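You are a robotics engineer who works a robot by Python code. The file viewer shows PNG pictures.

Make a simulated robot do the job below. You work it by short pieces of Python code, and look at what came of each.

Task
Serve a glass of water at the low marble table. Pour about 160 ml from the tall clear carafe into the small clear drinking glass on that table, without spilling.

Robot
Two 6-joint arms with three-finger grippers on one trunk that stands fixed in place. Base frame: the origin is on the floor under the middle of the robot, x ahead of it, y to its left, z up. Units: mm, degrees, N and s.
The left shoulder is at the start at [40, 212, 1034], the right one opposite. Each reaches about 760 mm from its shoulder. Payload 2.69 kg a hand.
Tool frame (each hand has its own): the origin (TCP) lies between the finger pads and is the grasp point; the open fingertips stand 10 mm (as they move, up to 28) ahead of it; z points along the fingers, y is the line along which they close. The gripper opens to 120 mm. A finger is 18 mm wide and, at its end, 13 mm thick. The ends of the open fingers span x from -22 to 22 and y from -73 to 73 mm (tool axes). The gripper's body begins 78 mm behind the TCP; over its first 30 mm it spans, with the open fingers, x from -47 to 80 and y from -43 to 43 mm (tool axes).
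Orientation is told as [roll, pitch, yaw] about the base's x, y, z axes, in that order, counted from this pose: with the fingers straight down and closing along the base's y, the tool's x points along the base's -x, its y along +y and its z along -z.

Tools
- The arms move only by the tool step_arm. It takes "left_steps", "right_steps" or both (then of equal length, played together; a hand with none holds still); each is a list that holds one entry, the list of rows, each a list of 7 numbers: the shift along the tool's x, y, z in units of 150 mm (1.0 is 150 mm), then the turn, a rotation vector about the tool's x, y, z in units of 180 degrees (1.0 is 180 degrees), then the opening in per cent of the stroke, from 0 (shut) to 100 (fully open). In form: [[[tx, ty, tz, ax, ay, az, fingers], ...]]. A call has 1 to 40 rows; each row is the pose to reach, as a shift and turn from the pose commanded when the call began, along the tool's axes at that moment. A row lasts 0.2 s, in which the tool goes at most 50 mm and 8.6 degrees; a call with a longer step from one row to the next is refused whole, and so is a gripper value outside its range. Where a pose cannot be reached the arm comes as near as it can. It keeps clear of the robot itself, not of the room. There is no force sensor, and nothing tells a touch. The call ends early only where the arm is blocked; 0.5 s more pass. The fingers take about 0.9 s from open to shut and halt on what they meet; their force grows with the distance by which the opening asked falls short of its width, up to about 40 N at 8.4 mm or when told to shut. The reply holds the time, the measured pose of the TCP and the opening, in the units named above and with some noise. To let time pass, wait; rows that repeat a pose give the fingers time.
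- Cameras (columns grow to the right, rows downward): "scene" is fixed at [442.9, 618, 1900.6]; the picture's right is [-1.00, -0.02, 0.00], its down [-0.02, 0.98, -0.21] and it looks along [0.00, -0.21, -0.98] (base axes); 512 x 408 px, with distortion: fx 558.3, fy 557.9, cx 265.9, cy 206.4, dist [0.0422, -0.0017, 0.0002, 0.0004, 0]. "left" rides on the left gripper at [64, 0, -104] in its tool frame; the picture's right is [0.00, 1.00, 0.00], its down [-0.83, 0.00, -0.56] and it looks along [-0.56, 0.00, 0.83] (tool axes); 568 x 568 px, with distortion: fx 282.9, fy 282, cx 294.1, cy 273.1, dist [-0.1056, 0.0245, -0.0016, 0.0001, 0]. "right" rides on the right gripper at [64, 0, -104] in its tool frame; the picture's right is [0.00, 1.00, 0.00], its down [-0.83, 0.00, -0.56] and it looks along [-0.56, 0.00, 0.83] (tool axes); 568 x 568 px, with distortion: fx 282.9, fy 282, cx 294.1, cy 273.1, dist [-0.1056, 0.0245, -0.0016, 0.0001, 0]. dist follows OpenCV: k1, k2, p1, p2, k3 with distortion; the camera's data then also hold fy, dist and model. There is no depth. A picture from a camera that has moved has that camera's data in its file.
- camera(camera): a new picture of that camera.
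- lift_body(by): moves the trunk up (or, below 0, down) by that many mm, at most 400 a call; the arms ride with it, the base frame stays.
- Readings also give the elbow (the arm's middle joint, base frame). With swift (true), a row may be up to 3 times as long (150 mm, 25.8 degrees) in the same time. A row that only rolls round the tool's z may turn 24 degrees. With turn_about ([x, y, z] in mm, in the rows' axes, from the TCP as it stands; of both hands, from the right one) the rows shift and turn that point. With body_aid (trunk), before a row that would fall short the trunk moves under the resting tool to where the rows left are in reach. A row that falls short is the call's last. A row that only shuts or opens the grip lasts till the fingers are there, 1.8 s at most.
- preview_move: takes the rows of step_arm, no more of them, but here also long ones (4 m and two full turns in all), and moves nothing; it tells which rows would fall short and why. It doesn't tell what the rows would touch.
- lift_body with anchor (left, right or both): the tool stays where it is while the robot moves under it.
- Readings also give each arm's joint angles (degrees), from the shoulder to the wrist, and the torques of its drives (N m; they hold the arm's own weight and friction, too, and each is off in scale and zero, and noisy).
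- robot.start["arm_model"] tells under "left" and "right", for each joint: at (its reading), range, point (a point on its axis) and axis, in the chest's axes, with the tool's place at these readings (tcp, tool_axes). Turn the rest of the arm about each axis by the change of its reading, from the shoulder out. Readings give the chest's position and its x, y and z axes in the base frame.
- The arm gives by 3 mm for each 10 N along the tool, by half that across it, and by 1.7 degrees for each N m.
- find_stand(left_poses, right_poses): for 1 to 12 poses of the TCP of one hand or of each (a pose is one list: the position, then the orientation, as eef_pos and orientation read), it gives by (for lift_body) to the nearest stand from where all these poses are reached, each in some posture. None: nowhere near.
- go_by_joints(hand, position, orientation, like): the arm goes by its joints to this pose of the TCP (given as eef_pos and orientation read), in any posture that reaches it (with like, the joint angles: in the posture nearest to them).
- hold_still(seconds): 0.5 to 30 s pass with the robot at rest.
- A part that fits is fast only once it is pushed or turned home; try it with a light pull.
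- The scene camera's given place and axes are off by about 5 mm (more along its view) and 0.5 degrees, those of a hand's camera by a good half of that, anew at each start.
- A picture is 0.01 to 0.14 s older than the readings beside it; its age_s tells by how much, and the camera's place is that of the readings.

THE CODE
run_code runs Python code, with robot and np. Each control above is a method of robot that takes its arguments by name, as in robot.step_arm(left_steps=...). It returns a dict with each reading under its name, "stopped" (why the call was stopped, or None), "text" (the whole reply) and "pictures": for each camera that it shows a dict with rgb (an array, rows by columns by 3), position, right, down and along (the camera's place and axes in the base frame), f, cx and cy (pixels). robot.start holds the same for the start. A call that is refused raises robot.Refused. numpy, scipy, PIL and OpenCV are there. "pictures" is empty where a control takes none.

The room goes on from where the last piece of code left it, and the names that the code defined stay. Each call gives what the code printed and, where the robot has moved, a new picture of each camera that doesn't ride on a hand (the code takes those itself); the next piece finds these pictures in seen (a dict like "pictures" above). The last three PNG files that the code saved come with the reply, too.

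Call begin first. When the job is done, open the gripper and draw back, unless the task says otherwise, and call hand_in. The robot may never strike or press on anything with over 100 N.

Request:
begin()

```text
The code runs in /workdir/runs/start0.
time_s: 0.0
left_eef_pos: [313.7, 408.3, 789.7]
left_orientation: [-0.1, -0.1, 0.1]
left_finger_gap: 120.1
left_joint angles: [15.8, 63.6, 0.0, 114.8, 72.4, -115.2, 24.6]
left_joint torques: [6.04, 5.81, -1.47, 1.9, 0.05, -0.14, 0.25]
left_elbow: [100.6, 473.5, 915.2]
right_eef_pos: [52.4, -269.0, 471.6]
right_orientation: [-4.3, -5.7, 1.8]
right_finger_gap: 120.1
right_joint angles: [-50.8, 10.1, 0.0, 112.0, 1.7, -55.7, 5.7]
right_joint torques: [-4.25, 1.64, 0.18, 4.0, -0.02, 0.02, 0.02]
right_elbow: [-168.7, -264.1, 829.8]
trunk travel left (down, up): [-160.0, 338.0]
chest position: [-1.6, -0.5, 1032.9]
chest axes: [[1.0, 0.0, -0.0001], [0.0, 1.0, -0.0001], [0.0001, 0.0001, 1.0]]
at 0 s; pictures: scene
```

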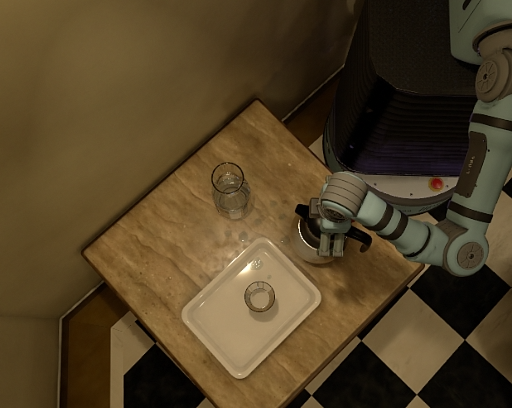

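```python
import cv2, json
from PIL import Image
print({k:(v if k not in('pictures',) else None) for k,v in robot.start.items()})
def save(p,name,scale=1,crop=None):
    im=Image.fromarray(p['rgb'])
    if crop: im=im.crop(crop)
    if scale!=1: im=im.resize((int(im.width*scale),int(im.height*scale)),Image.LANCZOS)
    im.save(name)
r=robot.camera(camera='scene'); S0=r['pictures']['scene']
print({k:v for k,v in S0.items() if k!='rgb'})
save(S0,'s.png',3.5,(70,80,430,408))
r=robot.camera(camera='left'); L0=r['pictures']['left']; save(L0,'l.png',1.7)
print({k:v for k,v in L0.items() if k!='rgb'})
r=robot.camera(camera='right'); R0=r['pictures']['right']; save(R0,'r.png',1.5)
```

```text
{'stopped': None, 'text': 'time_s: 0.0\nleft_eef_pos: [313.7, 408.3, 789.7]\nleft_orientation: [-0.1, -0.1, 0.1]\nleft_finger_gap: 120.1\nleft_joint angles: [15.8, 63.6, 0.0, 114.8, 72.4, -115.2, 24.6]\nleft_joint torques: [6.04, 5.81, -1.47, 1.9, 0.05, -0.14, 0.25]\nleft_elbow: [100.6, 473.5, 915.2]\nright_eef_pos: [52.4, -269.0, 471.6]\nright_orientation: [-4.3, -5.7, 1.8]\nright_finger_gap: 120.1\nright_joint angles: [-50.8, 10.1, 0.0, 112.0, 1.7, -55.7, 5.7]\nright_joint torques: [-4.25, 1.64, 0.18, 4.0, -0.02, 0.02, 0.02]\nright_elbow: [-168.7, -264.1, 829.8]\ntrunk travel left (down, up): [-160.0, 338.0]\nchest position: [-1.6, -0.5, 1032.9]\nchest axes: [[1.0, 0.0, -0.0001], [0.0, 1.0, -0.0001], [0.0001, 0.0001, 1.0]]', 'time_s': 0.0, 'left_eef_pos': [313.7, 408.3, 789.7], 'left_orientation': [-0.1, -0.1, 0.1], 'left_finger_gap': 120.1, 'left_joint angles': [15.8, 63.6, 0.0, 114.8, 72.4, -115.2, 24.6], 'left_joint torques': [6.04, 5.81, -1.47, 1.9, 0.05, -0.14, 0.25], 'left_elbow': [100.6, 473.5, 915.2], 'right_eef_pos': [52.4, -269.0, 471.6], 'right_orientation': [-4.3, -5.7, 1.8],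 'right_finger_gap': 120.1, 'right_joint angles': [-50.8, 10.1, 0.0, 112.0, 1.7, -55.7, 5.7], 'right_joint torques': [-4.25, 1.64, 0.18, 4.0, -0.02, 0.02, 0.02], 'right_elbow': [-168.7, -264.1, 829.8], 'trunk travel left (down, up)': [-160.0, 338.0], 'chest position': [-1.6, -0.5, 1032.9], 'chest axes': [[1.0, 0.0, -0.0001], [0.0, 1.0, -0.0001], [0.0001, 0.0001, 1.0]], 'pictures': None, 'arm_model': {'left': {'at': [15.81, 63.61, 0.0, 114.81, 72.37, -115.17, 24.55], 'range': [[-66.0, 170.0], [-23.0, 147.0], [0.0, 0.0], [2.0, 144.0], [-164.0, 164.0], [-115.0, 115.0], [-172.0, 172.0]], 'point': [[39.9, 147.2, 0.1], [39.9, 211.9, 0.1], [50.6, 290.7, -37.5], [102.1, 474.5, -117.7], [179.2, 468.3, -92.6], [312.8, 407.3, -23.3], [312.9, 407.2, -78.3]], 'axis': [[0.0, -1.0, -0.0001], [0.9622, 0.0, 0.2725], [0.0, 0.0, 0.0], [0.2441, -0.4444, -0.8619], [-0.8226, 0.3759, -0.4267], [-0.4156, -0.9096, -0.0001], [-0.0015, 0.0006, 1.0]], 'slides': [False, False, False, False, False, False, False], 'tcp': [313.2, 407.1, -243.7], 'tool_axes': [[-1.0, 0.0, -0.0015], [0.0, 1.0, -0.0006], [0.0015, -0.0006, -1.0]]}, 'right': {'at': [-50.81, 10.12, 0.0, 112.04, 1.66, -55.67, 5.71], 'range': [[-66.0, 170.0], [-23.0, 147.0], [0.0, 0.0], [2.0, 144.0], [-164.0, 164.0], [-115.0, 115.0], [-172.0, 172.0]], 'point': [[39.9, -147.5, 0.1], [39.9, -212.2, 0.1], [-27.2, -227.6, -54.6], [-166.2, -263.7, -203.8], [-112.6, -263.1, -264.9], [29.1, -252.4, -343.6], [34.6, -256.4, -398.2]], 'axis': [[0.0, -1.0, -0.0001], [-0.6319, -0.0001, 0.775], [0.0, 0.0, 0.0], [0.1361, -0.9845, 0.1109], [0.8721, 0.066, -0.4849], [0.1225, -0.9888, 0.0857], [0.1007, -0.0735, -0.9922]], 'slides': [False, False, False, False, False, False, False], 'tcp': [51.3, -268.6, -562.3], 'tool_axes': [[-0.9946, -0.0311, -0.0986], [-0.0236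, 0.9968, -0.0763], [0.1007, -0.0735, -0.9922]]}}}
{'position': array([ 442.9,  618. , 1900.6]), 'right': array([-0.9998, -0.0211,  0.    ]), 'down': array([-0.0207,  0.9783, -0.2061]), 'along': array([ 0.0043, -0.206 , -0.9785]), 'f': 558.3, 'cx': 265.9, 'cy': 206.4, 'fy': 557.9, 'dist': array([ 0.0422, -0.0017,  0.0002,  0.0004,  0.    ]), 'model': 'radial', 'age_s': 0.025}
{'position': array([248.5, 406.9, 893.3]), 'right': array([ 0.0054,  1.    , -0.0018]), 'down': array([ 0.8308, -0.0035,  0.5566]), 'along': array([ 0.5566, -0.0045, -0.8308]), 'f': 282.9, 'cx': 294.1, 'cy': 273.1, 'fy': 282.0, 'dist': array([-1.056e-01,  2.450e-02, -1.600e-03,  1.000e-04,  0.000e+00]), 'model': 'radial', 'age_s': 0.038}
at 0 s; pictures: s.png, l.png, r.png
```

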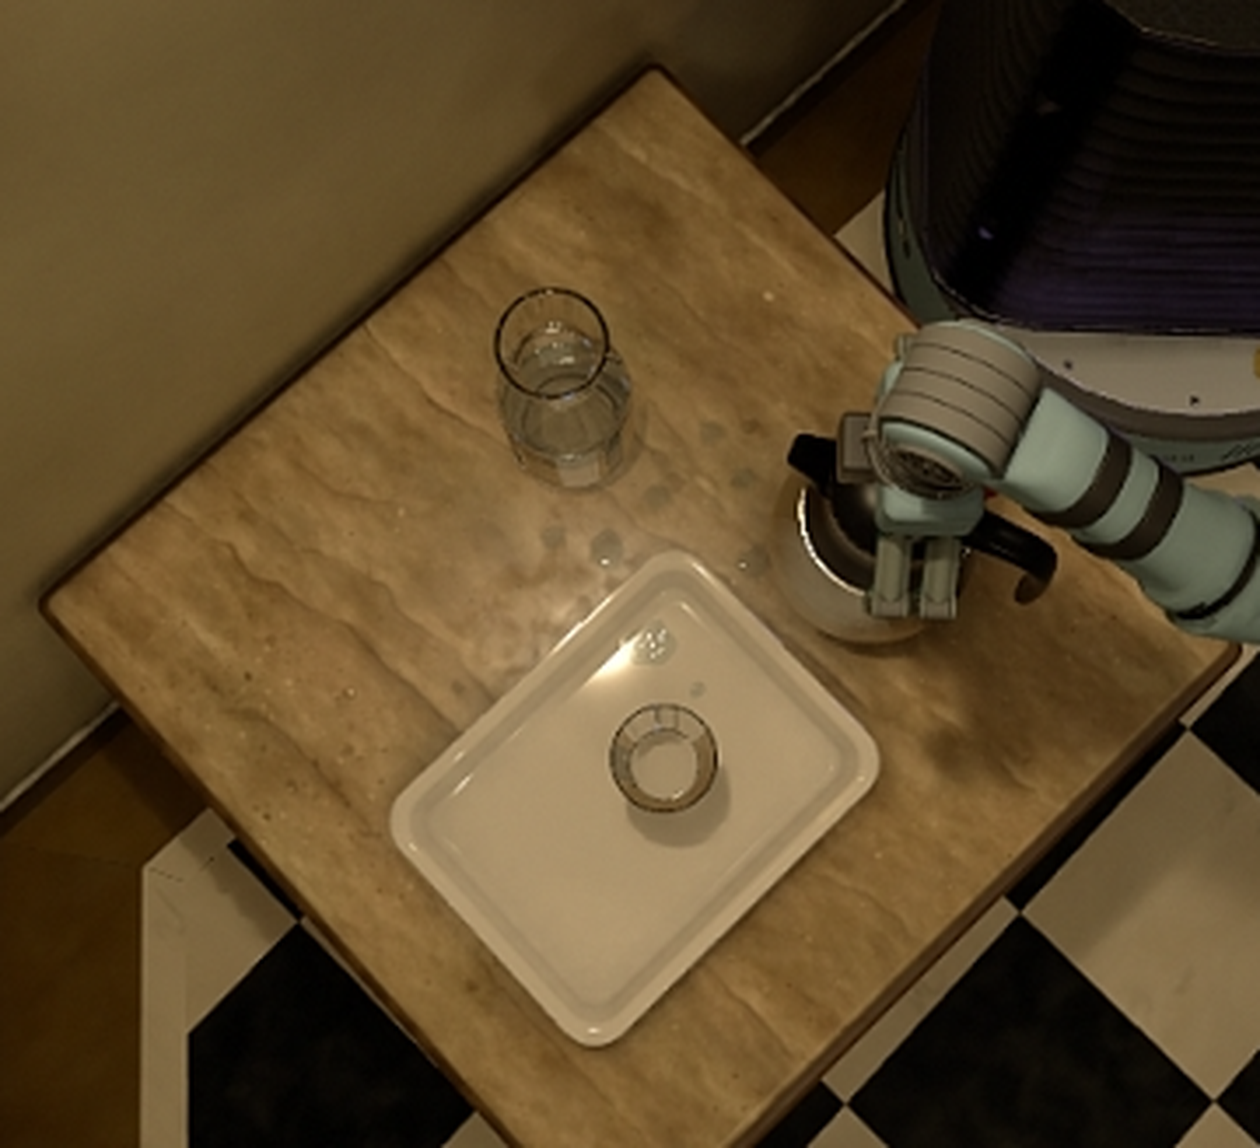

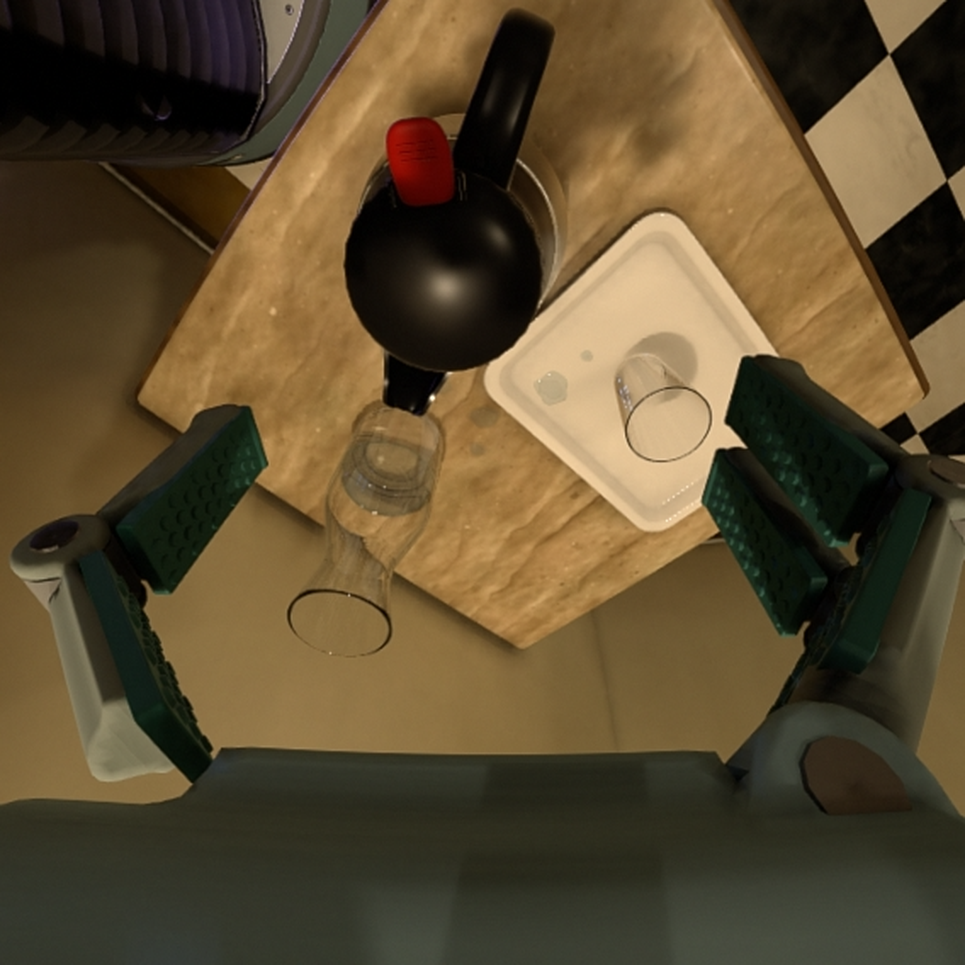

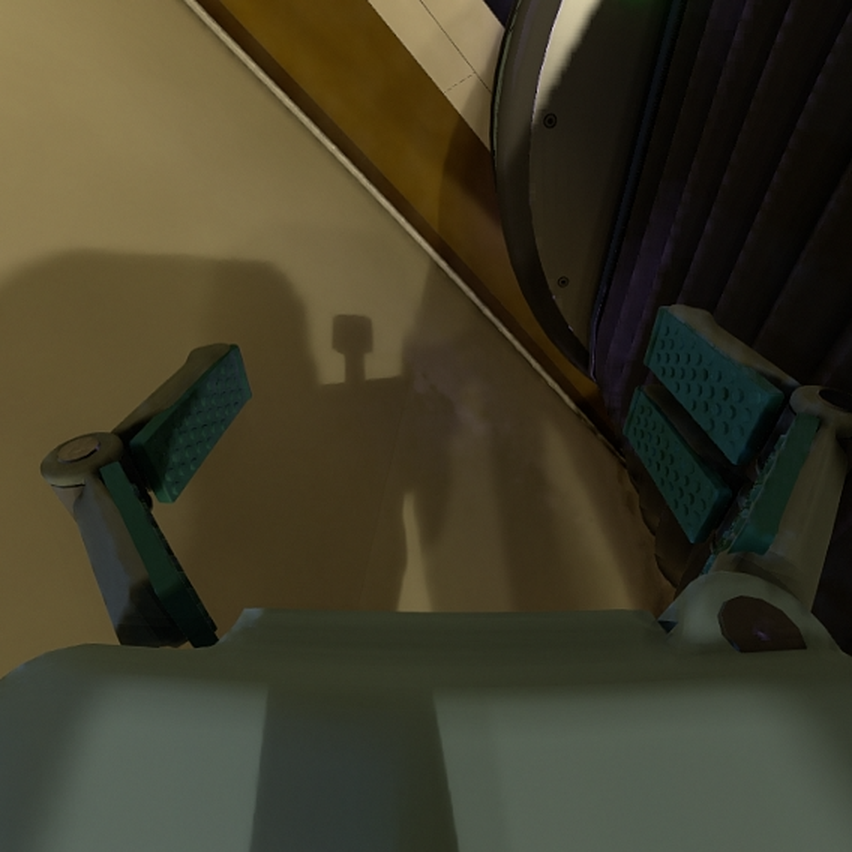

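```python
from scipy.spatial.transform import Rotation as Rot
from scipy.optimize import least_squares
def Kmat(p): return np.array([[p['f'],0,p['cx']],[0,p['fy'],p['cy']],[0,0,1.]])
def Rc(p): return np.array([p['right'],p['down'],p['along']]).T
def ray(p,uv):
    n=cv2.undistortPointsIter(np.array(uv,float).reshape(-1,1,2),Kmat(p),np.array(p['dist']),None,None,(3,100,1e-10)).reshape(-1,2)
    d=np.c_[n,np.ones(len(n))]@Rc(p).T
    d/=np.linalg.norm(d,axis=1)[:,None]
    return d[0] if np.ndim(uv)==1 else d
def proj(p,X):
    X=np.array(X,float); one=X.ndim==1
    c=(X.reshape(-1,3)-p['position'])@Rc(p)
    uv=cv2.projectPoints(c,np.zeros(3),np.zeros(3),Kmat(p),np.array(p['dist']))[0].reshape(-1,2)
    return uv[0] if one else uv
def onz(p,uv,z):
    d=ray(p,uv); t=(z-p['position'][2])/d[...,2]
    return p['position']+d*np.array(t)[...,None]
def tri(obs):
    A=np.zeros((3,3));b=np.zeros(3)
    for p,uv in obs:
        d=ray(p,uv);M=np.eye(3)-np.outer(d,d);A+=M;b+=M@p['position']
    X=np.linalg.solve(A,b)
    return X,[np.round(proj(p,X)-uv,1) for p,uv in obs]
s=lambda u,v:(70+u/3.5-0.36,80+v/3.5-0.36)
l=lambda u,v:(u/1.7-0.2,v/1.7-0.2)
for n,a,b in [('corner wall near',(653,66),(138,400)),('corner far wall',(42,603),(522,648)),('carafe rim',(552,342),(340,622)),('glass rim',(664,757),(668,424)),('drop tray',(654,642),(551,387)),('drop tray2',(697,689),(587,356)),('spot',(768,296),(273,311)),('drop',(606,547),(484,416)),('glass bottom',(664,762),(648,385))]:
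    print(n,tri([(S0,s(*a)),(L0,l(*b))]))
save(L0,'l.png',4,(150,200,450,400))
```

```text
corner wall near (array([479.57398921, -10.19429042, 416.57091284]), [array([ 1.4, -1.4]), array([2.9, 1.4])])
corner far wall (array([938.29253509, 438.65282373, 411.94510548]), [array([-0. , -0.1]), array([ 0.1, -0. ])])
carafe rim (array([536.78858276, 290.2305095 , 671.06749636]), [array([ 0.3, -1.3]), array([ 2.6, -0.1])])
glass rim (array([458.32125582, 553.47118549, 518.45488493]), [array([0.8, 1. ]), array([-1.7,  1.1])])
drop tray (array([471.01514357, 459.87768934, 408.50186875]), [array([0.1, 0.3]), array([-0.3,  0.2])])
drop tray2 (array([436.63712896, 495.74395502, 406.44238204]), [array([0.4, 0.7]), array([-0.9,  0.6])])
spot (array([384.58696339, 177.45629192, 408.68039158]), [array([ 1.2, -1.8]), array([3.5, 1.4])])
drop (array([510.46764006, 385.66713639, 401.06081592]), [array([0. , 0.1]), array([-0.,  0.])])
glass bottom (array([458.0378747 , 554.5243702 , 437.70853743]), [array([1.2, 1.5]), array([-2.3,  1.7])])
at 0 s; pictures: l.png
```

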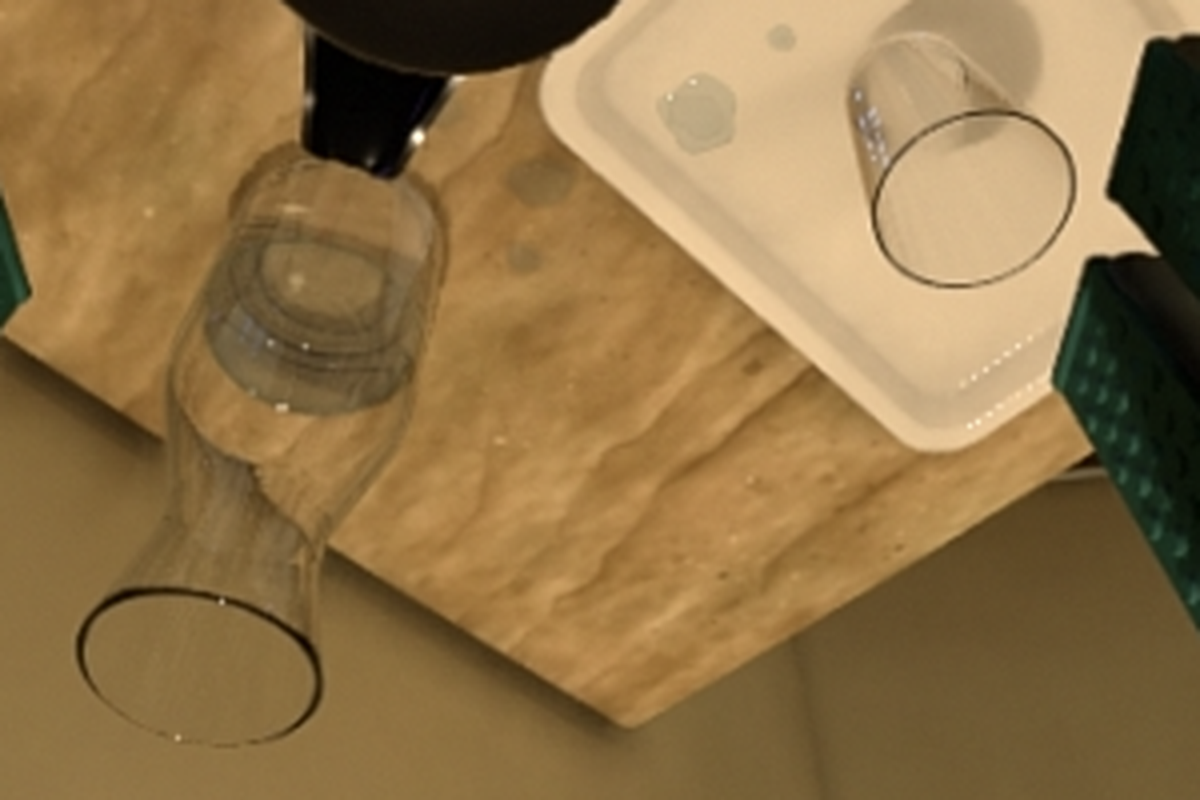

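```python
R00=np.diag([-1.,1,-1])
def o2R(o): return Rot.from_euler('xyz',o,degrees=True).as_matrix()@R00
def R2o(R): return Rot.from_matrix(R@R00).as_euler('xyz',degrees=True)
AM=robot.start['arm_model']
def fk(q,hand='left',chest=(-1.6,-0.5,1032.9)):
    m=AM[hand];R=np.eye(3);t=np.zeros(3);pts=[]
    for i in range(7):
        a=np.array(m['axis'][i]);p=np.array(m['point'][i])
        pts.append(R@p+t)
        if np.linalg.norm(a)<.5: continue
        Ri=Rot.from_rotvec(a/np.linalg.norm(a)*np.radians(q[i]-m['at'][i])).as_matrix()
        t=R@(p-Ri@p)+t;R=R@Ri
    return R@np.array(m['tcp'])+t+chest,R@np.array(m['tool_axes']).T,np.array(pts)+chest
def ik(P,R,q0,hand='left',chest=(-1.6,-0.5,1032.9)):
    idx=[0,1,3,4,5,6];rg=np.array(AM[hand]['range'])[idx]
    def f(x):
        q=np.zeros(7);q[idx]=x;p,r,_=fk(q,hand,chest)
        return np.r_[p-P,200*Rot.from_matrix(r@R.T).as_rotvec()]
    s=least_squares(f,np.clip(np.array(q0,float)[idx],rg[:,0]+.01,rg[:,1]-.01),bounds=(rg[:,0],rg[:,1]),max_nfev=60)
    q=np.zeros(7);q[idx]=s.x
    return q,np.linalg.norm(s.fun)
np.set_printoptions(precision=1,suppress=True,linewidth=160)
print(fk(robot.start['left_joint angles']))
print('lid',tri([(S0,s(870,500)),(L0,l(443,270))]))
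print('spout',tri([(S0,s(795,452)),(L0,l(405,410))]))
print('handle',tri([(S0,s(1050,560)),(L0,l(527,25))]))
for uv in [(653,66),(42,603),(1240,650),(770,1125)]: print(onz(S0,s(*uv),405))
for uv in [(750,143),(900,5),(0,812),(112,708)]: print('wall foot',onz(S0,s(*uv),0),onz(S0,s(*uv),80))
for uv in [(670,550),(878,765),(595,1048),(390,822)]: print('tray',onz(S0,s(*uv),425))
for uv in [(190,0),(610,450)]: print(onz(R0,np.array(uv)/1.5,0),onz(R0,np.array(uv)/1.5,80))
```

```text
(array([311.4, 406.5, 789.1]), array([[-1., -0.,  0.],
       [-0.,  1., -0.],
       [-0., -0., -1.]]), array([[  38.3,  146.7, 1033. ],
       [  38.3,  211.4, 1033. ],
       [  49. ,  290.2,  995.4],
       [ 100.5,  474. ,  915.1],
       [ 177.6,  467.8,  940.2],
       [ 311.2,  406.8, 1009.5],
       [ 311.3,  406.7,  954.5]]))
lid (array([319. , 367.5, 539.7]), [array([-0.1, -0.8]), array([ 1.7, -0.5])])
spout (array([377.1, 353.7, 643. ]), [array([ 0.1, -1.5]), array([ 3.7, -0.3])])
handle (array([198.9, 419.4, 606.4]), [array([ 2.5, -0.1]), array([0.1, 8.8])])
[483.7 -10.7 405. ]
[940.5 438.2 405. ]
[ 24.7 455.  405. ]
[378.6 806.9 405. ]
wall foot [393.2 -99.    0. ] [395.3 -68.8  80. ]
wall foot [ 239.5 -253.5    0. ] [ 248.  -216.8   80. ]
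wall foot [1096.4  589.4    0. ] [1068.9  590.6   80. ]
wall foot [999.1 489.7   0. ] [975.7 495.1  80. ]
tray [460.5 390.6 425. ]
tray [302. 549. 425.]
tray [506.3 754.6 425. ]
tray [663.  598.1 425. ]
[ -93.7 -577.     0. ] [ -83.7 -532.7   80. ]
[514.2  21.3   0. ] [438.5 -18.7  80. ]
at 0 s; pictures: none, as the robot has not moved
```

```python
print('screw',tri([(S0,s(1068,365)),(L0,l(289,9))]))
CMD={'left':[np.array(robot.start['left_eef_pos']),o2R([0,0,0])],'right':[np.array(robot.start['right_eef_pos']),o2R(robot.start['right_orientation'])]}
GR={'left':100,'right':100}
LAST=robot.start
def rows_for(poses,hand='left',g=None,base=None):
    P0,R0_=base if base is not None else CMD[hand]; rows=[]
    for i,(P,R) in enumerate(poses):
        t=R0_.T@(np.array(P)-P0)/150; a=Rot.from_matrix(R0_.T@R).as_rotvec()/np.pi
        gg=GR[hand] if g is None else (g[i] if np.ndim(g) else g)
        rows.append([float(v) for v in (*t,*a,gg)])
    return rows
def interp(A,B,v=25,w=5,smooth=True,nmin=1):
    (P0,R0_),(P1,R1)=A,B
    rv=Rot.from_matrix(R1@R0_.T).as_rotvec()
    n=max(np.linalg.norm(np.array(P1)-P0)/v,np.degrees(np.linalg.norm(rv))/w)
    n=max(nmin,int(np.ceil(n*(1.57 if smooth else 1))))
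    out=[]
    for i in range(1,n+1):
        u=i/n
        if smooth:u=.5-.5*np.cos(np.pi*u)
        out.append((P0+(np.array(P1)-P0)*u,Rot.from_rotvec(rv*u).as_matrix()@R0_))
    return out
def report(r,hand='left'):
    print('t',r['time_s'],'stop',r['stopped'],'pos',r[hand+'_eef_pos'],'ori',r[hand+'_orientation'],'gap',r[hand+'_finger_gap'],'q',r[hand+'_joint angles'],'elbow',r[hand+'_elbow'],'chest',r['chest position'][2])
def play(poses,hand='left',g=None,quiet=False):
    global LAST
    for k in range(0,len(poses),40):
        ch=poses[k:k+40]
        r=robot.step_arm(**{hand+'_steps':[rows_for(ch,hand,g)]}); LAST=r
        if g is not None: GR[hand]=g
        CMD[hand]=[np.array(ch[-1][0],float),ch[-1][1]]
        e=np.linalg.norm(np.array(r[hand+'_eef_pos'])-CMD[hand][0])
        if r['stopped'] or e>12:
            print('!!! stopped/err',e,r['text'])
            CMD[hand]=[np.array(r[hand+'_eef_pos']),o2R(r[hand+'_orientation'])]
            raise RuntimeError('stopped')
    if not quiet: report(r,hand)
    return r
def move(P,R=None,hand='left',v=30,w=5,g=None,quiet=False):
    if R is None:R=CMD[hand][1]
    elif np.ndim(R)==1:R=o2R(R)
    return play(interp(CMD[hand],(np.array(P,float),R),v,w),hand,g,quiet)
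def preview(poses,hand='left'):
    k=int(np.ceil(len(poses)/40)); ps=poses[::-1][::k][::-1]
    r=robot.preview_move(**{hand+'_steps':[rows_for(ps,hand)]}); print(r['text'])
PIC={}
def shot(name,cam='left'):
    r=robot.camera(camera=cam);p=r['pictures'][cam];PIC[name]=p
    p['rd']={k:v for k,v in r.items() if k not in('pictures','text')}
    return p
PIC['L0']=L0;PIC['S0']=S0
q=robot.start['left_joint angles']
for ch in (1033,873):
  for P,o in [((330,600,760),(0,0,0)),((340,660,600),(0,-40,-40)),((330,640,540),(0,-45,-30)),((330,600,520),(0,-50,-15)),((400,200,560),(0,-60,35)),((380,220,560),(0,-60,25)),((537,290,505),(0,-90,20)),((537,290,505),(0,-75,20)),((537,290,505),(0,-75,30))]:
    qq,e=ik(np.array(P),o2R(o),q,chest=(-1.6,-.5,ch));pts=fk(qq,chest=(-1.6,-.5,ch))[2]
    print(ch,P,o,qq,round(e,1),'elb',pts[3],'wr',pts[5])
```

```text
screw (array([140.2, 229.1, 381.2]), [array([2.2, 0.7]), array([-0.3,  5.4])])
1033 (330, 600, 760) (0, 0, 0) [  31.4   63.1    0.    60.3   52.1 -105.1  -27.3] 0.0 elb [131.  472.9 934.4] wr [329.9 600.  980.4]
1033 (340, 660, 600) (0, -40, -40) [  25.9   58.     0.    12.    92.9  -68.  -113.9] 65.9 elb [131.2 459.9 905.4] wr [207.  662.9 801.1]
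1033 (330, 640, 540) (0, -45, -30) [  16.9   52.3    0.    12.   108.1  -58.7 -114.7] 65.4 elb [116.8 443.5 869.8] wr [180.8 633.1 736.4]
1033 (330, 600, 520) (0, -50, -15) [  12.2   46.9    0.    12.   123.9  -52.8 -115. ] 35.6 elb [107.9 425.4 843.2] wr [164.6 600.2 688.1]
1033 (400, 200, 560) (0, -60, 35) [ -9.5 -20.5   0.   83.9 -80.9 -37.2  74.9] 0.0 elb [ 20.4 108.9 757.6] wr [243.6  90.6 670.2]
1033 (380, 220, 560) (0, -60, 25) [-17.1 -13.6   0.   93.6 -63.2 -27.6  58.9] 0.0 elb [-18.9 142.3 752.6] wr [207.  139.4 670.2]
1033 (537, 290, 505) (0, -90, 20) [ 25.3   1.    0.   12.   24.9  45.5 -13.9] 50.2 elb [188.4 216.7 779.9] wr [311.  221.1 573. ]
1033 (537, 290, 505) (0, -75, 20) [  27.8    1.     0.    12.  -148.5  -35.2  160.5] 18.3 elb [199.4 216.5 786.7] wr [330.9 220.7 585.4]
1033 (537, 290, 505) (0, -75, 30) [  29.2   -2.     0.    12.  -131.7  -38.9  147.8] 25.1 elb [205.3 201.1 790.8] wr [341.7 192.6 593. ]
873 (330, 600, 760) (0, 0, 0) [  37.4   78.6    0.    75.2   68.3 -115.   -17.5] 35.4 elb [ 95.6 498.7 843.8] wr [284.  584.8 965.9]
873 (340, 660, 600) (0, -40, -40) [  47.2   68.6    0.    12.    77.1  -89.5 -105.8] 32.0 elb [135.8 484.3 820.6] wr [215.3 707.1 777.8]
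873 (330, 640, 540) (0, -45, -30) [  28.7   65.4    0.    12.   100.1  -80.9 -105.4] 16.3 elb [121.3 477.8 779.2] wr [189.  695.5 702.5]
873 (330, 600, 520) (0, -50, -15) [-25.7  72.7   0.   55.  154.2 -44.8 -95.6] 0.0 elb [ 25.4 491.2 782.4] wr [166.8 643.7 661.6]
873 (400, 200, 560) (0, -60, 35) [-11.3 -23.    0.  125.4 -38.1 -54.1  19.1] 38.6 elb [ 12.9  96.9 603. ] wr [240.3 142.2 666.4]
873 (380, 220, 560) (0, -60, 25) [-18.3 -23.    0.  132.1 -30.9 -51.3   9.1] 8.8 elb [-20.1  96.9 608.2] wr [206.  151.6 668.9]
873 (537, 290, 505) (0, -90, 20) [   7.4    0.5    0.    69.6 -121.6  -23.6  124.4] 0.0 elb [103.5 213.7 586. ] wr [329.9 214.6 505. ]
873 (537, 290, 505) (0, -75, 20) [  6.2   1.    0.   85.  -48.9 -25.5  52.3] 0.0 elb [ 97.5 216.4 584.7] wr [336.9 217.2 562. ]
873 (537, 290, 505) (0, -75, 30) [  9.5  -4.4   0.   80.6 -66.6 -33.9  66.4] 0.0 elb [113.8 188.7 589.4] wr [352.6 183.6 562. ]
at 0 s; pictures: none, as the robot has not moved
```

```python
move((330,570,770),(0,-8,0)); p=shot('a1'); save(p,'a1.png',1.7)
move((340,600,690),(0,-25,-15)); p=shot('a2'); save(p,'a2.png',1.7)
```

```text
!!! stopped/err 60.506941750513214 time_s: 1.7
left_eef_pos: [326.0, 510.3, 779.0]
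left_orientation: [-0.1, -5.0, 0.3]
left_finger_gap: 120.1
left_joint angles: [-4.7, 87.6, 0.0, 95.1, 86.8, -80.6, 5.4]
left_joint torques: [4.77, 8.48, -1.53, 0.31, -0.02, 0.17, 0.26]
left_elbow: [65.4, 502.7, 1019.3]
left hand out of reach, approached as far as the arm can: row 6 (row 6: the arm can't take that pose from this posture; short by 17.0 mm and 1.0 degrees)
right_eef_pos: [52.3, -269.0, 471.6]
right_orientation: [-4.4, -5.7, 1.8]
right_finger_gap: 120.1
right_joint angles: [-50.9, 10.1, 0.0, 112.2, 1.6, -55.8, 5.8]
right_joint torques: [-3.65, 1.22, 0.32, 3.66, -0.03, 0.09, 0.0]
right_elbow: [-169.5, -264.1, 828.9]
left joints allow a turn about the tool's z of: [170.0, -160.0]
trunk travel left (down, up): [-160.0, 338.0]
chest position: [-1.0, -0.2, 1031.1]
chest axes: [[1.0, -0.0001, 0.0], [0.0001, 1.0, 0.0], [0.0, 0.0, 1.0]]
Traceback (most recent call last):
  File "code5", line 2, in <module>
    move((330,570,770),(0,-8,0)); p=shot('a1'); save(p,'a1.png',1.7)
    ~~~~^^^^^^^^^^^^^^^^^^^^^^^^
  File "code4", line 43, in move
    return play(interp(CMD[hand],(np.array(P,float),R),v,w),hand,g,quiet)
  File "code4", line 37, in play
    raise RuntimeError('stopped')
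RuntimeError: stopped
at 2 s; pictures: scene
```

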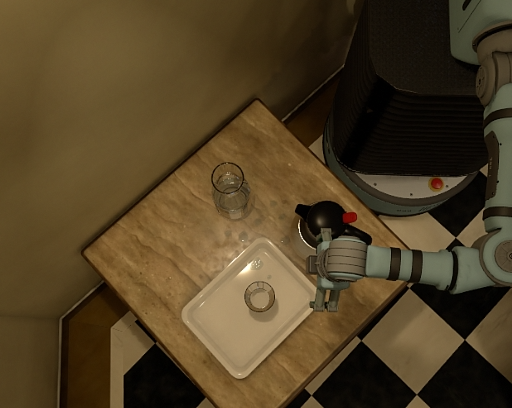

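```python
p=shot('a1'); save(p,'a1.png',1.7); S1=seen['scene']
def chest(): return tuple(LAST['chest position'])
def track(poses,q=None,ch=None,hand='left',every=3,pr=True):
    q=np.array(LAST[hand+'_joint angles'] if q is None else q); ch=chest() if ch is None else (-1.6,-.5,ch)
    out=[]
    for i,(P,R) in enumerate(poses):
        qn,e=ik(P,R,q,hand,ch); dq=np.abs(qn-q).max(); q=qn; pts=fk(q,hand,ch)[2]; out.append((q,e,pts))
        if pr and (i%every==0 or i==len(poses)-1 or e>1): print(i,np.array(P),q,'e%.1f dq%.0f'%(e,dq),'elb',pts[3],'wr',pts[5])
    return out
print(fk(LAST['left_joint angles'],chest=chest())[0],LAST['left_eef_pos'])
for P,o in [((340,560,680),(0,-20,0)),((340,600,640),(0,-25,-10)),((400,250,760),(0,-20,10))]:
    print(P,o);_=track(interp(CMD['left'],(np.array(P),o2R(o))))
print('red button',onz(S1,(436,184),300),onz(S1,(436,184),380))
```

```text
[324.2 510.7 777.2] [326.0, 510.3, 779.0]
(340, 560, 680) (0, -20, 0)
0 [326.5 512.2 775.2] [ -4.   86.6   0.   94.7  85.9 -80.7   5. ] e0.0 dq1 elb [  65.3  504.3 1011.9] wr [305.  512.5 994.6]
1 [328.1 517.6 764.5] [-10.4  90.    0.   93.5  89.  -72.8   3.9] e1.4 dq8 elb [  66.2  504.8 1026.2] wr [302.4 518.  983.1]
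2 [330.3 525.6 748.4] [-14.2  90.    0.   91.5  89.5 -66.8   1.8] e3.2 dq6 elb [  65.8  504.8 1024.4] wr [297.9 526.3 965.6]
3 [333.  535.1 729.5] [-19.1  90.    0.   89.2  90.7 -59.2  -0.9] e3.7 dq8 elb [  65.1  504.8 1022.1] wr [290.5 536.1 944.4]
4 [335.7 544.7 710.6] [-24.2  90.    0.   86.9  92.7 -51.   -4. ] e2.4 dq8 elb [  64.2  504.8 1019.8] wr [280.4 545.4 922.8]
6 [339.5 558.1 683.8] [-20.   81.2   0.   82.8  87.2 -49.8  -9.3] e0.0 dq5 elb [ 49.6 501.4 979.7] wr [266.1 558.2 891.6]
7 [340. 560. 680.] [-19.1  79.9   0.   82.   86.5 -49.9 -10.3] e0.0 dq1 elb [ 48.2 500.3 973.4] wr [264.5 560.  887.1]
(340, 600, 640) (0, -25, -10)
0 [326.3 512.1 776.2] [ -3.   85.9   0.   94.6  85.4 -81.9   4.7] e0.0 dq2 elb [  65.5  504.1 1008.9] wr [305.4 512.7 995.6]
2 [328.4 525.8 755. ] [-12.6  90.    0.   91.   90.3 -69.4  -0.6] e2.4 dq5 elb [  66.   504.8 1025.1] wr [299.5 528.3 972.9]
3 [330.1 536.5 738.4] [-16.8  90.    0.   88.   92.2 -63.1  -5.4] e3.1 dq6 elb [  65.4  504.8 1023.2] wr [293.1 541.  954.6]
4 [332.  548.8 719.4] [-21.8  90.    0.   84.6  95.7 -55.4 -11.6] e1.8 dq8 elb [  64.6  504.8 1020.9] wr [282.9 555.  933.4]
6 [335.9 573.8 680.6] [-12.4  76.3   0.   74.6  89.1 -57.1 -26.2] e0.0 dq8 elb [ 51.  496.5 957.5] wr [264.2 584.1 888.8]
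9 [339.7 598.2 642.8] [ -2.3  66.    0.   58.9  88.4 -57.6 -46.3] e0.0 dq5 elb [ 61.7 479.4 910.8] wr [249.2 613.9 843.2]
10 [340. 600. 640.] [ -1.4  65.3   0.   57.4  88.4 -57.6 -48. ] e0.0 dq2 elb [ 63.6 477.9 907.9] wr [248.2 616.2 839.7]
(400, 250, 760) (0, -20, 10)
0 [326.6 508.3 778.9] [ -0.4  84.    0.   95.3  83.6 -85.1   5.7] e0.0 dq4 elb [  66.4  503.3 1000.5] wr [306.8 508.6 998.4]
3 [334.7 479.9 776.8] [  3.3  79.2   0.  101.6  78.5 -88.8  12.8] e0.0 dq3 elb [ 69.8 499.6 977.9] wr [308.7 479.1 995.6]
6 [350.3 424.7 772.7] [  11.4   65.7    0.   111.8   67.  -100.5   23.3] e0.0 dq5 elb [ 90.  478.8 918.4] wr [312.4 421.6 989.8]
9 [369.4 357.5 767.9] [  18.2   46.5    0.   120.8   51.2 -115.    29.3] e1.8 dq6 elb [128.3 424.4 848.2] wr [315.4 352.9 981.2]
10 [375.7 335.6 766.3] [  17.6   42.8    0.   123.4   47.9 -115.    30.6] e8.9 dq4 elb [130.5 410.8 834.5] wr [310.9 337.2 975.4]
11 [381.5 315.1 764.8] [  17.1   38.8    0.   125.3   44.2 -115.    31. ] e15.8 dq4 elb [132.7 395.4 821.1] wr [307.7 323.  969.3]
12 [386.8 296.5 763.4] [  16.7   34.7    0.   126.7   40.2 -115.    30.5] e21.9 dq4 elb [134.8 378.5 808.3] wr [305.6 310.1 963.1]
13 [391.3 280.4 762.2] [  16.4   30.6    0.   127.5   35.9 -115.    29.2] e26.9 dq4 elb [136.6 360.7 796.8] wr [304.6 298.  957. ]
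14 [395.  267.4 761.3] [  16.1   26.6    0.   128.    31.6 -115.    27.5] e30.6 dq4 elb [138.1 342.9 787. ] wr [304.4 286.9 951.4]
15 [397.8 257.8 760.6] [  15.8   23.1    0.   128.2   27.5 -115.    25.6] e33.0 dq4 elb [139.2 326.6 779.3] wr [304.6 277.3 946.8]
16 [399.4 252.  760.1] [  15.7   20.5    0.   128.3   24.3 -115.    24. ] e34.2 dq3 elb [139.9 314.4 774.4] wr [304.9 270.2 943.6]
17 [400. 250. 760.] [  15.6   19.5    0.   128.3   23.1 -115.    23.3] e34.6 dq1 elb [140.1 309.7 772.6] wr [305.  267.6 942.5]
red button [-49. 203. 300.] [-24.4 223.8 380. ]
at 2 s; pictures: a1.png
```

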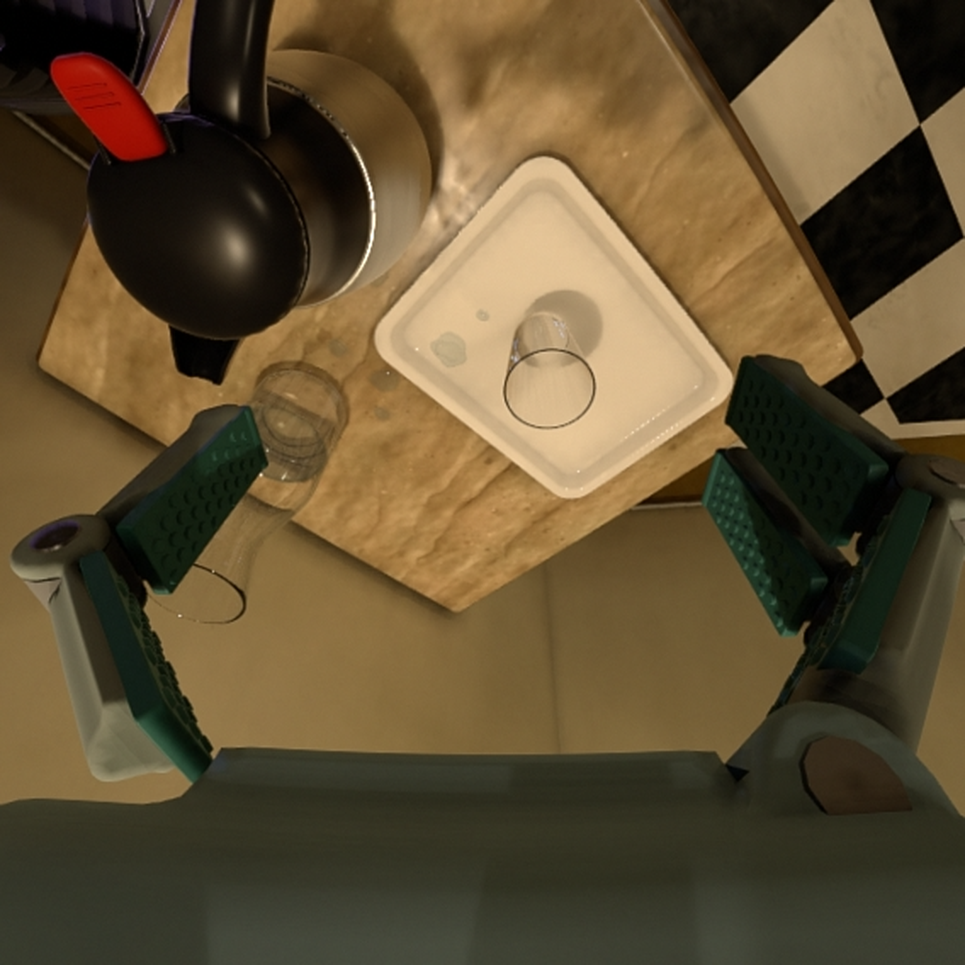

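```python
A1=PIC['a1']
save(S1,'s.png',5,(250,160,450,330))
s5=lambda u,v:(250+u/5-0.4,160+v/5-0.4)
print('red tip',tri([(L0,l(415,118)),(A1,l(75,55))]))
print('spout tip',tri([(L0,l(405,410)),(A1,l(198,380))]))
print('lid ctr',tri([(L0,l(443,270)),(A1,l(198,225))]))
print('glass rim',tri([(L0,l(668,424)),(A1,l(549.5,388))]))
print('drop',tri([(L0,l(587,356)),(A1,l(483,315))]))
print('corner',tri([(L0,l(522,648)),(A1,l(457,612))]))
for P,o in [((350,600,700),(0,-10,-10)),((370,600,640),(0,-15,-10)),((370,590,580),(0,-25,-10))]:
    print(P,o);_=track(interp(CMD['left'],(np.array(P),o2R(o))))
```

```text
red tip (array([236. , 376.7, 693.2]), [array([ 0. , -0.1]), array([0. , 0.1])])
spout tip (array([364.6, 355.7, 668.1]), [array([0. , 0.1]), array([-0. , -0.1])])
lid ctr (array([293.7, 379.9, 662.9]), [array([-0. , -1.4]), array([0.3, 1.6])])
glass rim (array([446.1, 548.6, 536.2]), [array([-0. , -0.2]), array([0. , 0.2])])
drop (array([424.6, 492.3, 433.6]), [array([ 0. , -0.2]), array([0. , 0.2])])
corner (array([922.3, 437.6, 423.8]), [array([0. , 0.2]), array([-0. , -0.2])])
(350, 600, 700) (0, -10, -10)
0 [326.9 513.7 776. ] [  0.1  83.2   0.   93.9  83.  -85.4   3.7] e0.0 dq5 elb [ 66.7 502.8 996.4] wr [306.9 514.2 995.5]
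3 [338.  555.1 739.5] [  7.9  72.4   0.   79.6  73.4 -87.5 -14.8] e0.0 dq8 elb [ 78.6 491.1 947.2] wr [309.3 558.3 958. ]
6 [349.1 596.6 703. ] [ 19.6  63.3   0.   59.6  63.4 -86.5 -36.5] e0.0 dq6 elb [109.2 473.7 916.6] wr [312.  603.  920.2]
7 [350. 600. 700.] [ 20.9  62.6   0.   57.6  62.5 -86.3 -38.5] e0.0 dq2 elb [113.  472.1 915.3] wr [312.2 606.7 917. ]
(370, 600, 640) (0, -15, -10)
0 [326.9 512.1 776.2] [ -0.1  83.4   0.   94.3  83.1 -85.2   4.4] e0.0 dq5 elb [ 66.6 502.9 997.3] wr [306.8 512.6 995.7]
3 [338.9 536.5 738.4] [  4.1  74.    0.   85.3  75.  -85.   -7.3] e0.0 dq5 elb [ 72.4 493.5 952.6] wr [308.5 539.  956.7]
6 [357.1 573.8 680.6] [ 13.3  62.2   0.   65.8  65.4 -80.8 -28.7] e0.0 dq8 elb [ 97.3 471.1 904.6] wr [311.3 580.2 896.1]
9 [369.1 598.2 642.8] [ 24.4  55.4   0.   45.2  59.5 -75.7 -47.1] e0.0 dq6 elb [133.  453.  891.1] wr [313.5 607.9 855.9]
10 [370. 600. 640.] [ 25.7  54.9   0.   43.   59.  -75.1 -48.8] e0.0 dq2 elb [136.9 451.5 891.3] wr [313.7 609.9 852.9]
(370, 590, 580) (0, -25, -10)
0 [326.6 511.3 776.5] [ -1.2  84.3   0.   94.6  83.9 -84.1   4.8] e0.0 dq4 elb [  66.   503.4 1001.6] wr [306.3 511.8 996. ]
3 [334.3 525.3 741.5] [ -4.6  80.9   0.   90.2  81.5 -76.7  -1.5] e0.0 dq3 elb [ 62.8 501.1 982.7] wr [300.7 527.7 959.3]
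6 [348.  550.1 679.5] [ -1.4  69.    0.   78.   74.5 -70.1 -17.1] e0.0 dq6 elb [ 64.  485.3 925.4] wr [291.2 556.9 892.4]
9 [361.7 575.  617.5] [  7.6  57.6   0.   57.5  72.1 -63.2 -39.9] e0.0 dq8 elb [ 87.2 459.1 879. ] wr [282.7 587.3 822.8]
12 [369.4 589.  582.5] [ 18.9  51.5   0.   36.1  72.9 -59.3 -60.2] e0.0 dq6 elb [124.2 441.1 867.5] wr [278.4 604.9 782.6]
13 [370. 590. 580.] [ 20.3  51.    0.   33.7  72.9 -59.  -62.3] e0.0 dq2 elb [128.8 439.7 867.9] wr [278.2 606.2 779.7]
at 2 s; pictures: s.png
```

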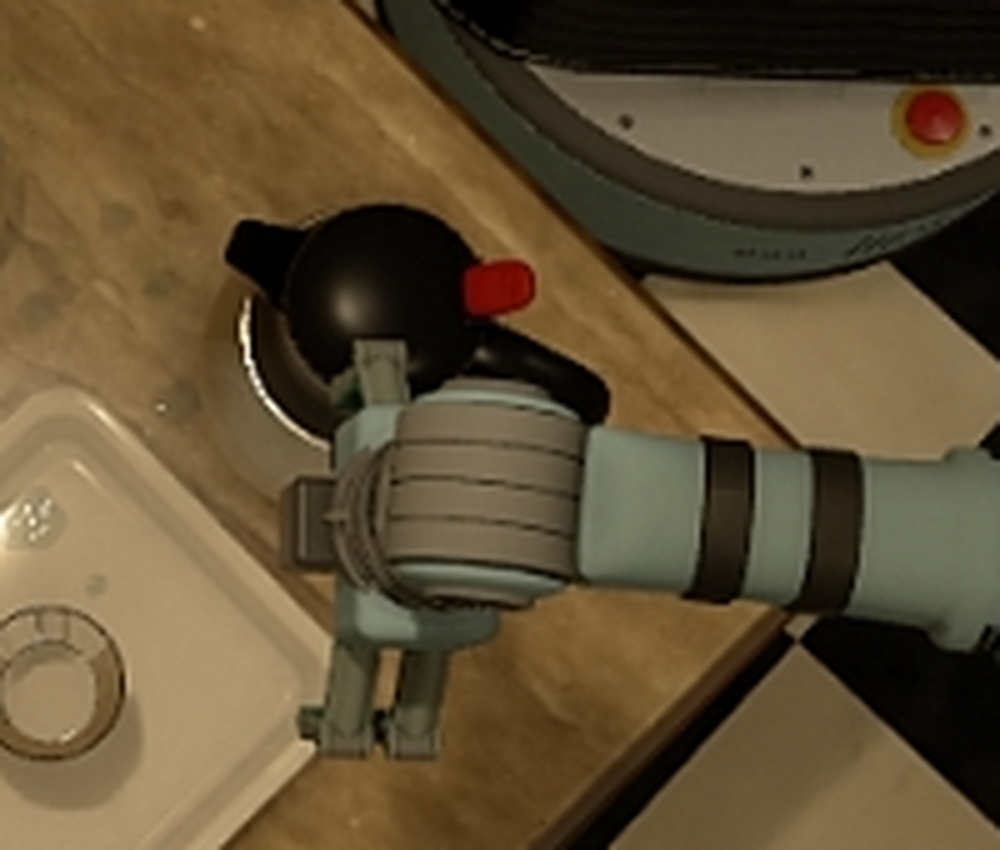

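```python
move((350,600,700),(0,-10,-10)); p=shot('a2'); save(p,'a2.png',1.7)
move((370,590,585),(0,-25,-10)); p=shot('a3'); save(p,'a3.png',1.7)
```

```text
t 3.6 stop None pos [347.4, 603.2, 699.7] ori [-0.2, -10.0, -10.4] gap 120.1 q [20.4, 62.8, 0.0, 56.8, 63.2, -85.7, -39.7] elbow [112.9, 475.4, 918.1] chest 1031.2
t 5.3 stop None pos [369.0, 589.4, 583.2] ori [-0.3, -24.9, -10.2] gap 120.1 q [19.4, 51.4, 0.0, 35.2, 73.3, -59.5, -61.5] elbow [127.9, 440.6, 868.8] chest 1031.2
at 5 s; pictures: scene, a2.png, a3.png
```

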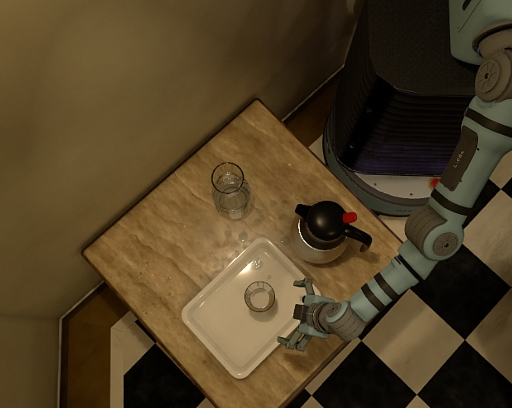

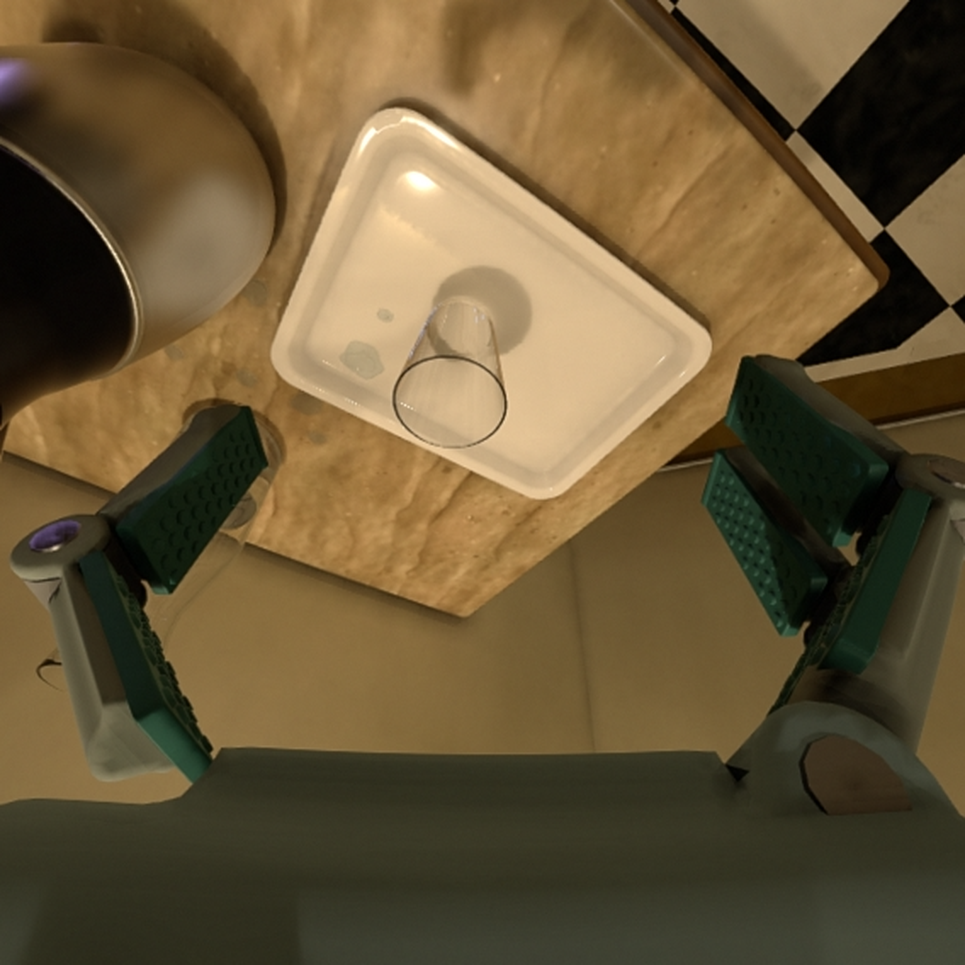

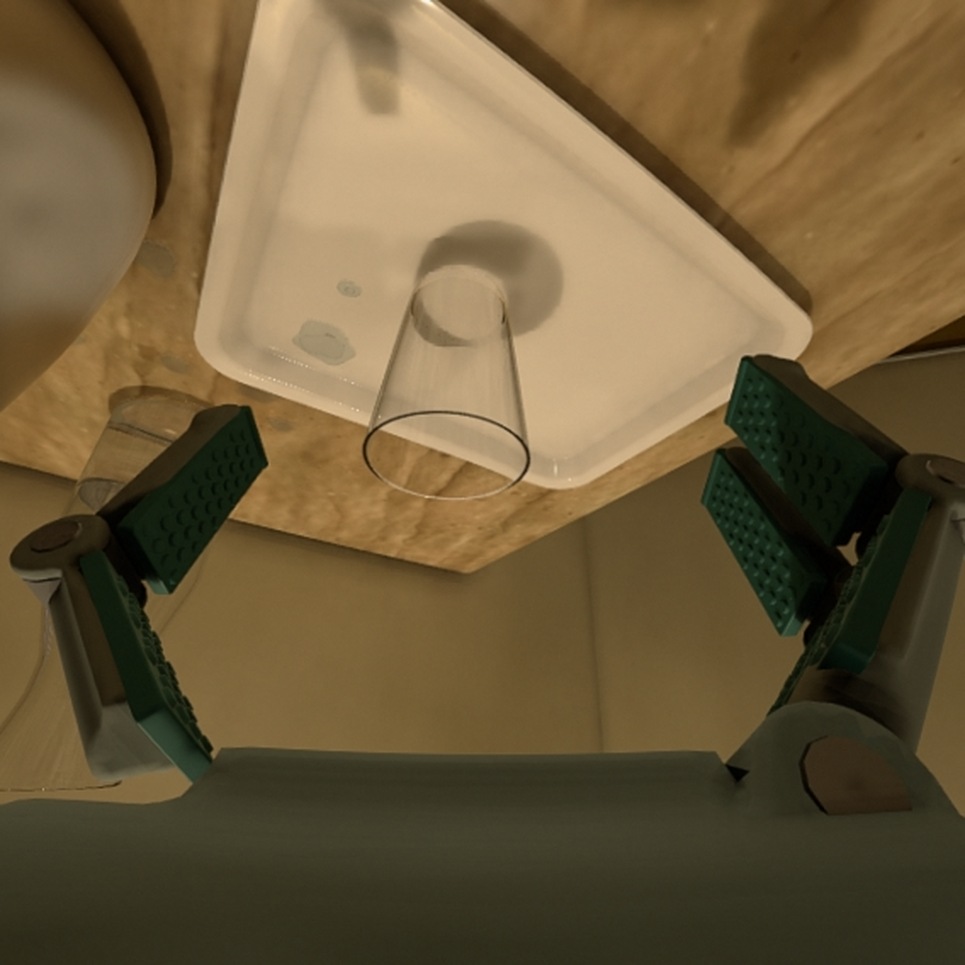

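```python
S2=seen['scene'];PIC['S2']=S2
M=np.array([1,-1,1])
def mirror_tri(ua,ub):
    A=np.zeros((3,3));b=np.zeros(3);ls=[(S1['position']*M,ray(S1,ua)*M),(R0['position'],ray(R0,ub))]
    for o,d in ls:
        Mx=np.eye(3)-np.outer(d,d);A+=Mx;b+=Mx@o
    X=np.linalg.solve(A,b);return X,np.linalg.norm(np.cross(X-ls[0][0],ls[0][1]))
for ua in [s5(626,121),s5(806,172),s5(985,131)]:
    for ub in [(550/1.5,120/1.5),(563/1.5,282/1.5)]: print(mirror_tri(ua,ub))
def overlay(p,curves,name,scale=4,crop=None,pts=None,gain=None,flip=False):
    im=p['rgb']; crop=crop or (0,0,im.shape[1],im.shape[0])
    im=im[crop[1]:crop[3],crop[0]:crop[2]]
    if gain:
        lo,hi=np.percentile(im,[gain,100-gain]); im=np.clip((im-lo)/(hi-lo)*255,0,255).astype(np.uint8)
    im=cv2.resize(im,None,fx=scale,fy=scale,interpolation=cv2.INTER_CUBIC)
    cols=[(255,0,0),(0,255,0),(0,128,255),(255,0,255),(0,255,255),(255,255,0)]
    for i,c in enumerate(curves):
        uv=(proj(p,c)-crop[:2]+.5)*scale-.5
        for u,v in uv:
            if abs(u)<1e4 and abs(v)<1e4: cv2.circle(im,(int(round(u)),int(round(v))),1,cols[i%6],-1)
    if flip: im=im[::-1,::-1]
    if name: Image.fromarray(np.ascontiguousarray(im)).save(name)
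    return im
def circ(x,y,z,r,n=60):
    a=np.linspace(0,2*np.pi,n,endpoint=False);return np.c_[x+r*np.cos(a),y+r*np.sin(a),np.full(n,z)]
overlay(PIC['a3'],[],'a3.png',7,(190,130,340,305),gain=.5);
```

```text
(array([  32.9, -130.3, -127.3]), np.float64(36.47149457949969))
(array([ 114.7, -183.8,  220.4]), np.float64(1.7279650983455015))
(array([  -1.4, -209.9,  196.4]), np.float64(0.1663223574281319))
(array([  47.3, -237.9,  386.4]), np.float64(17.11212862568916))
(array([ -18.8, -252.8,  484.6]), np.float64(2.4080000232068355))
(array([  -6.6, -258.8,  524.7]), np.float64(6.406431265817984))
at 5 s; pictures: a3.png
```

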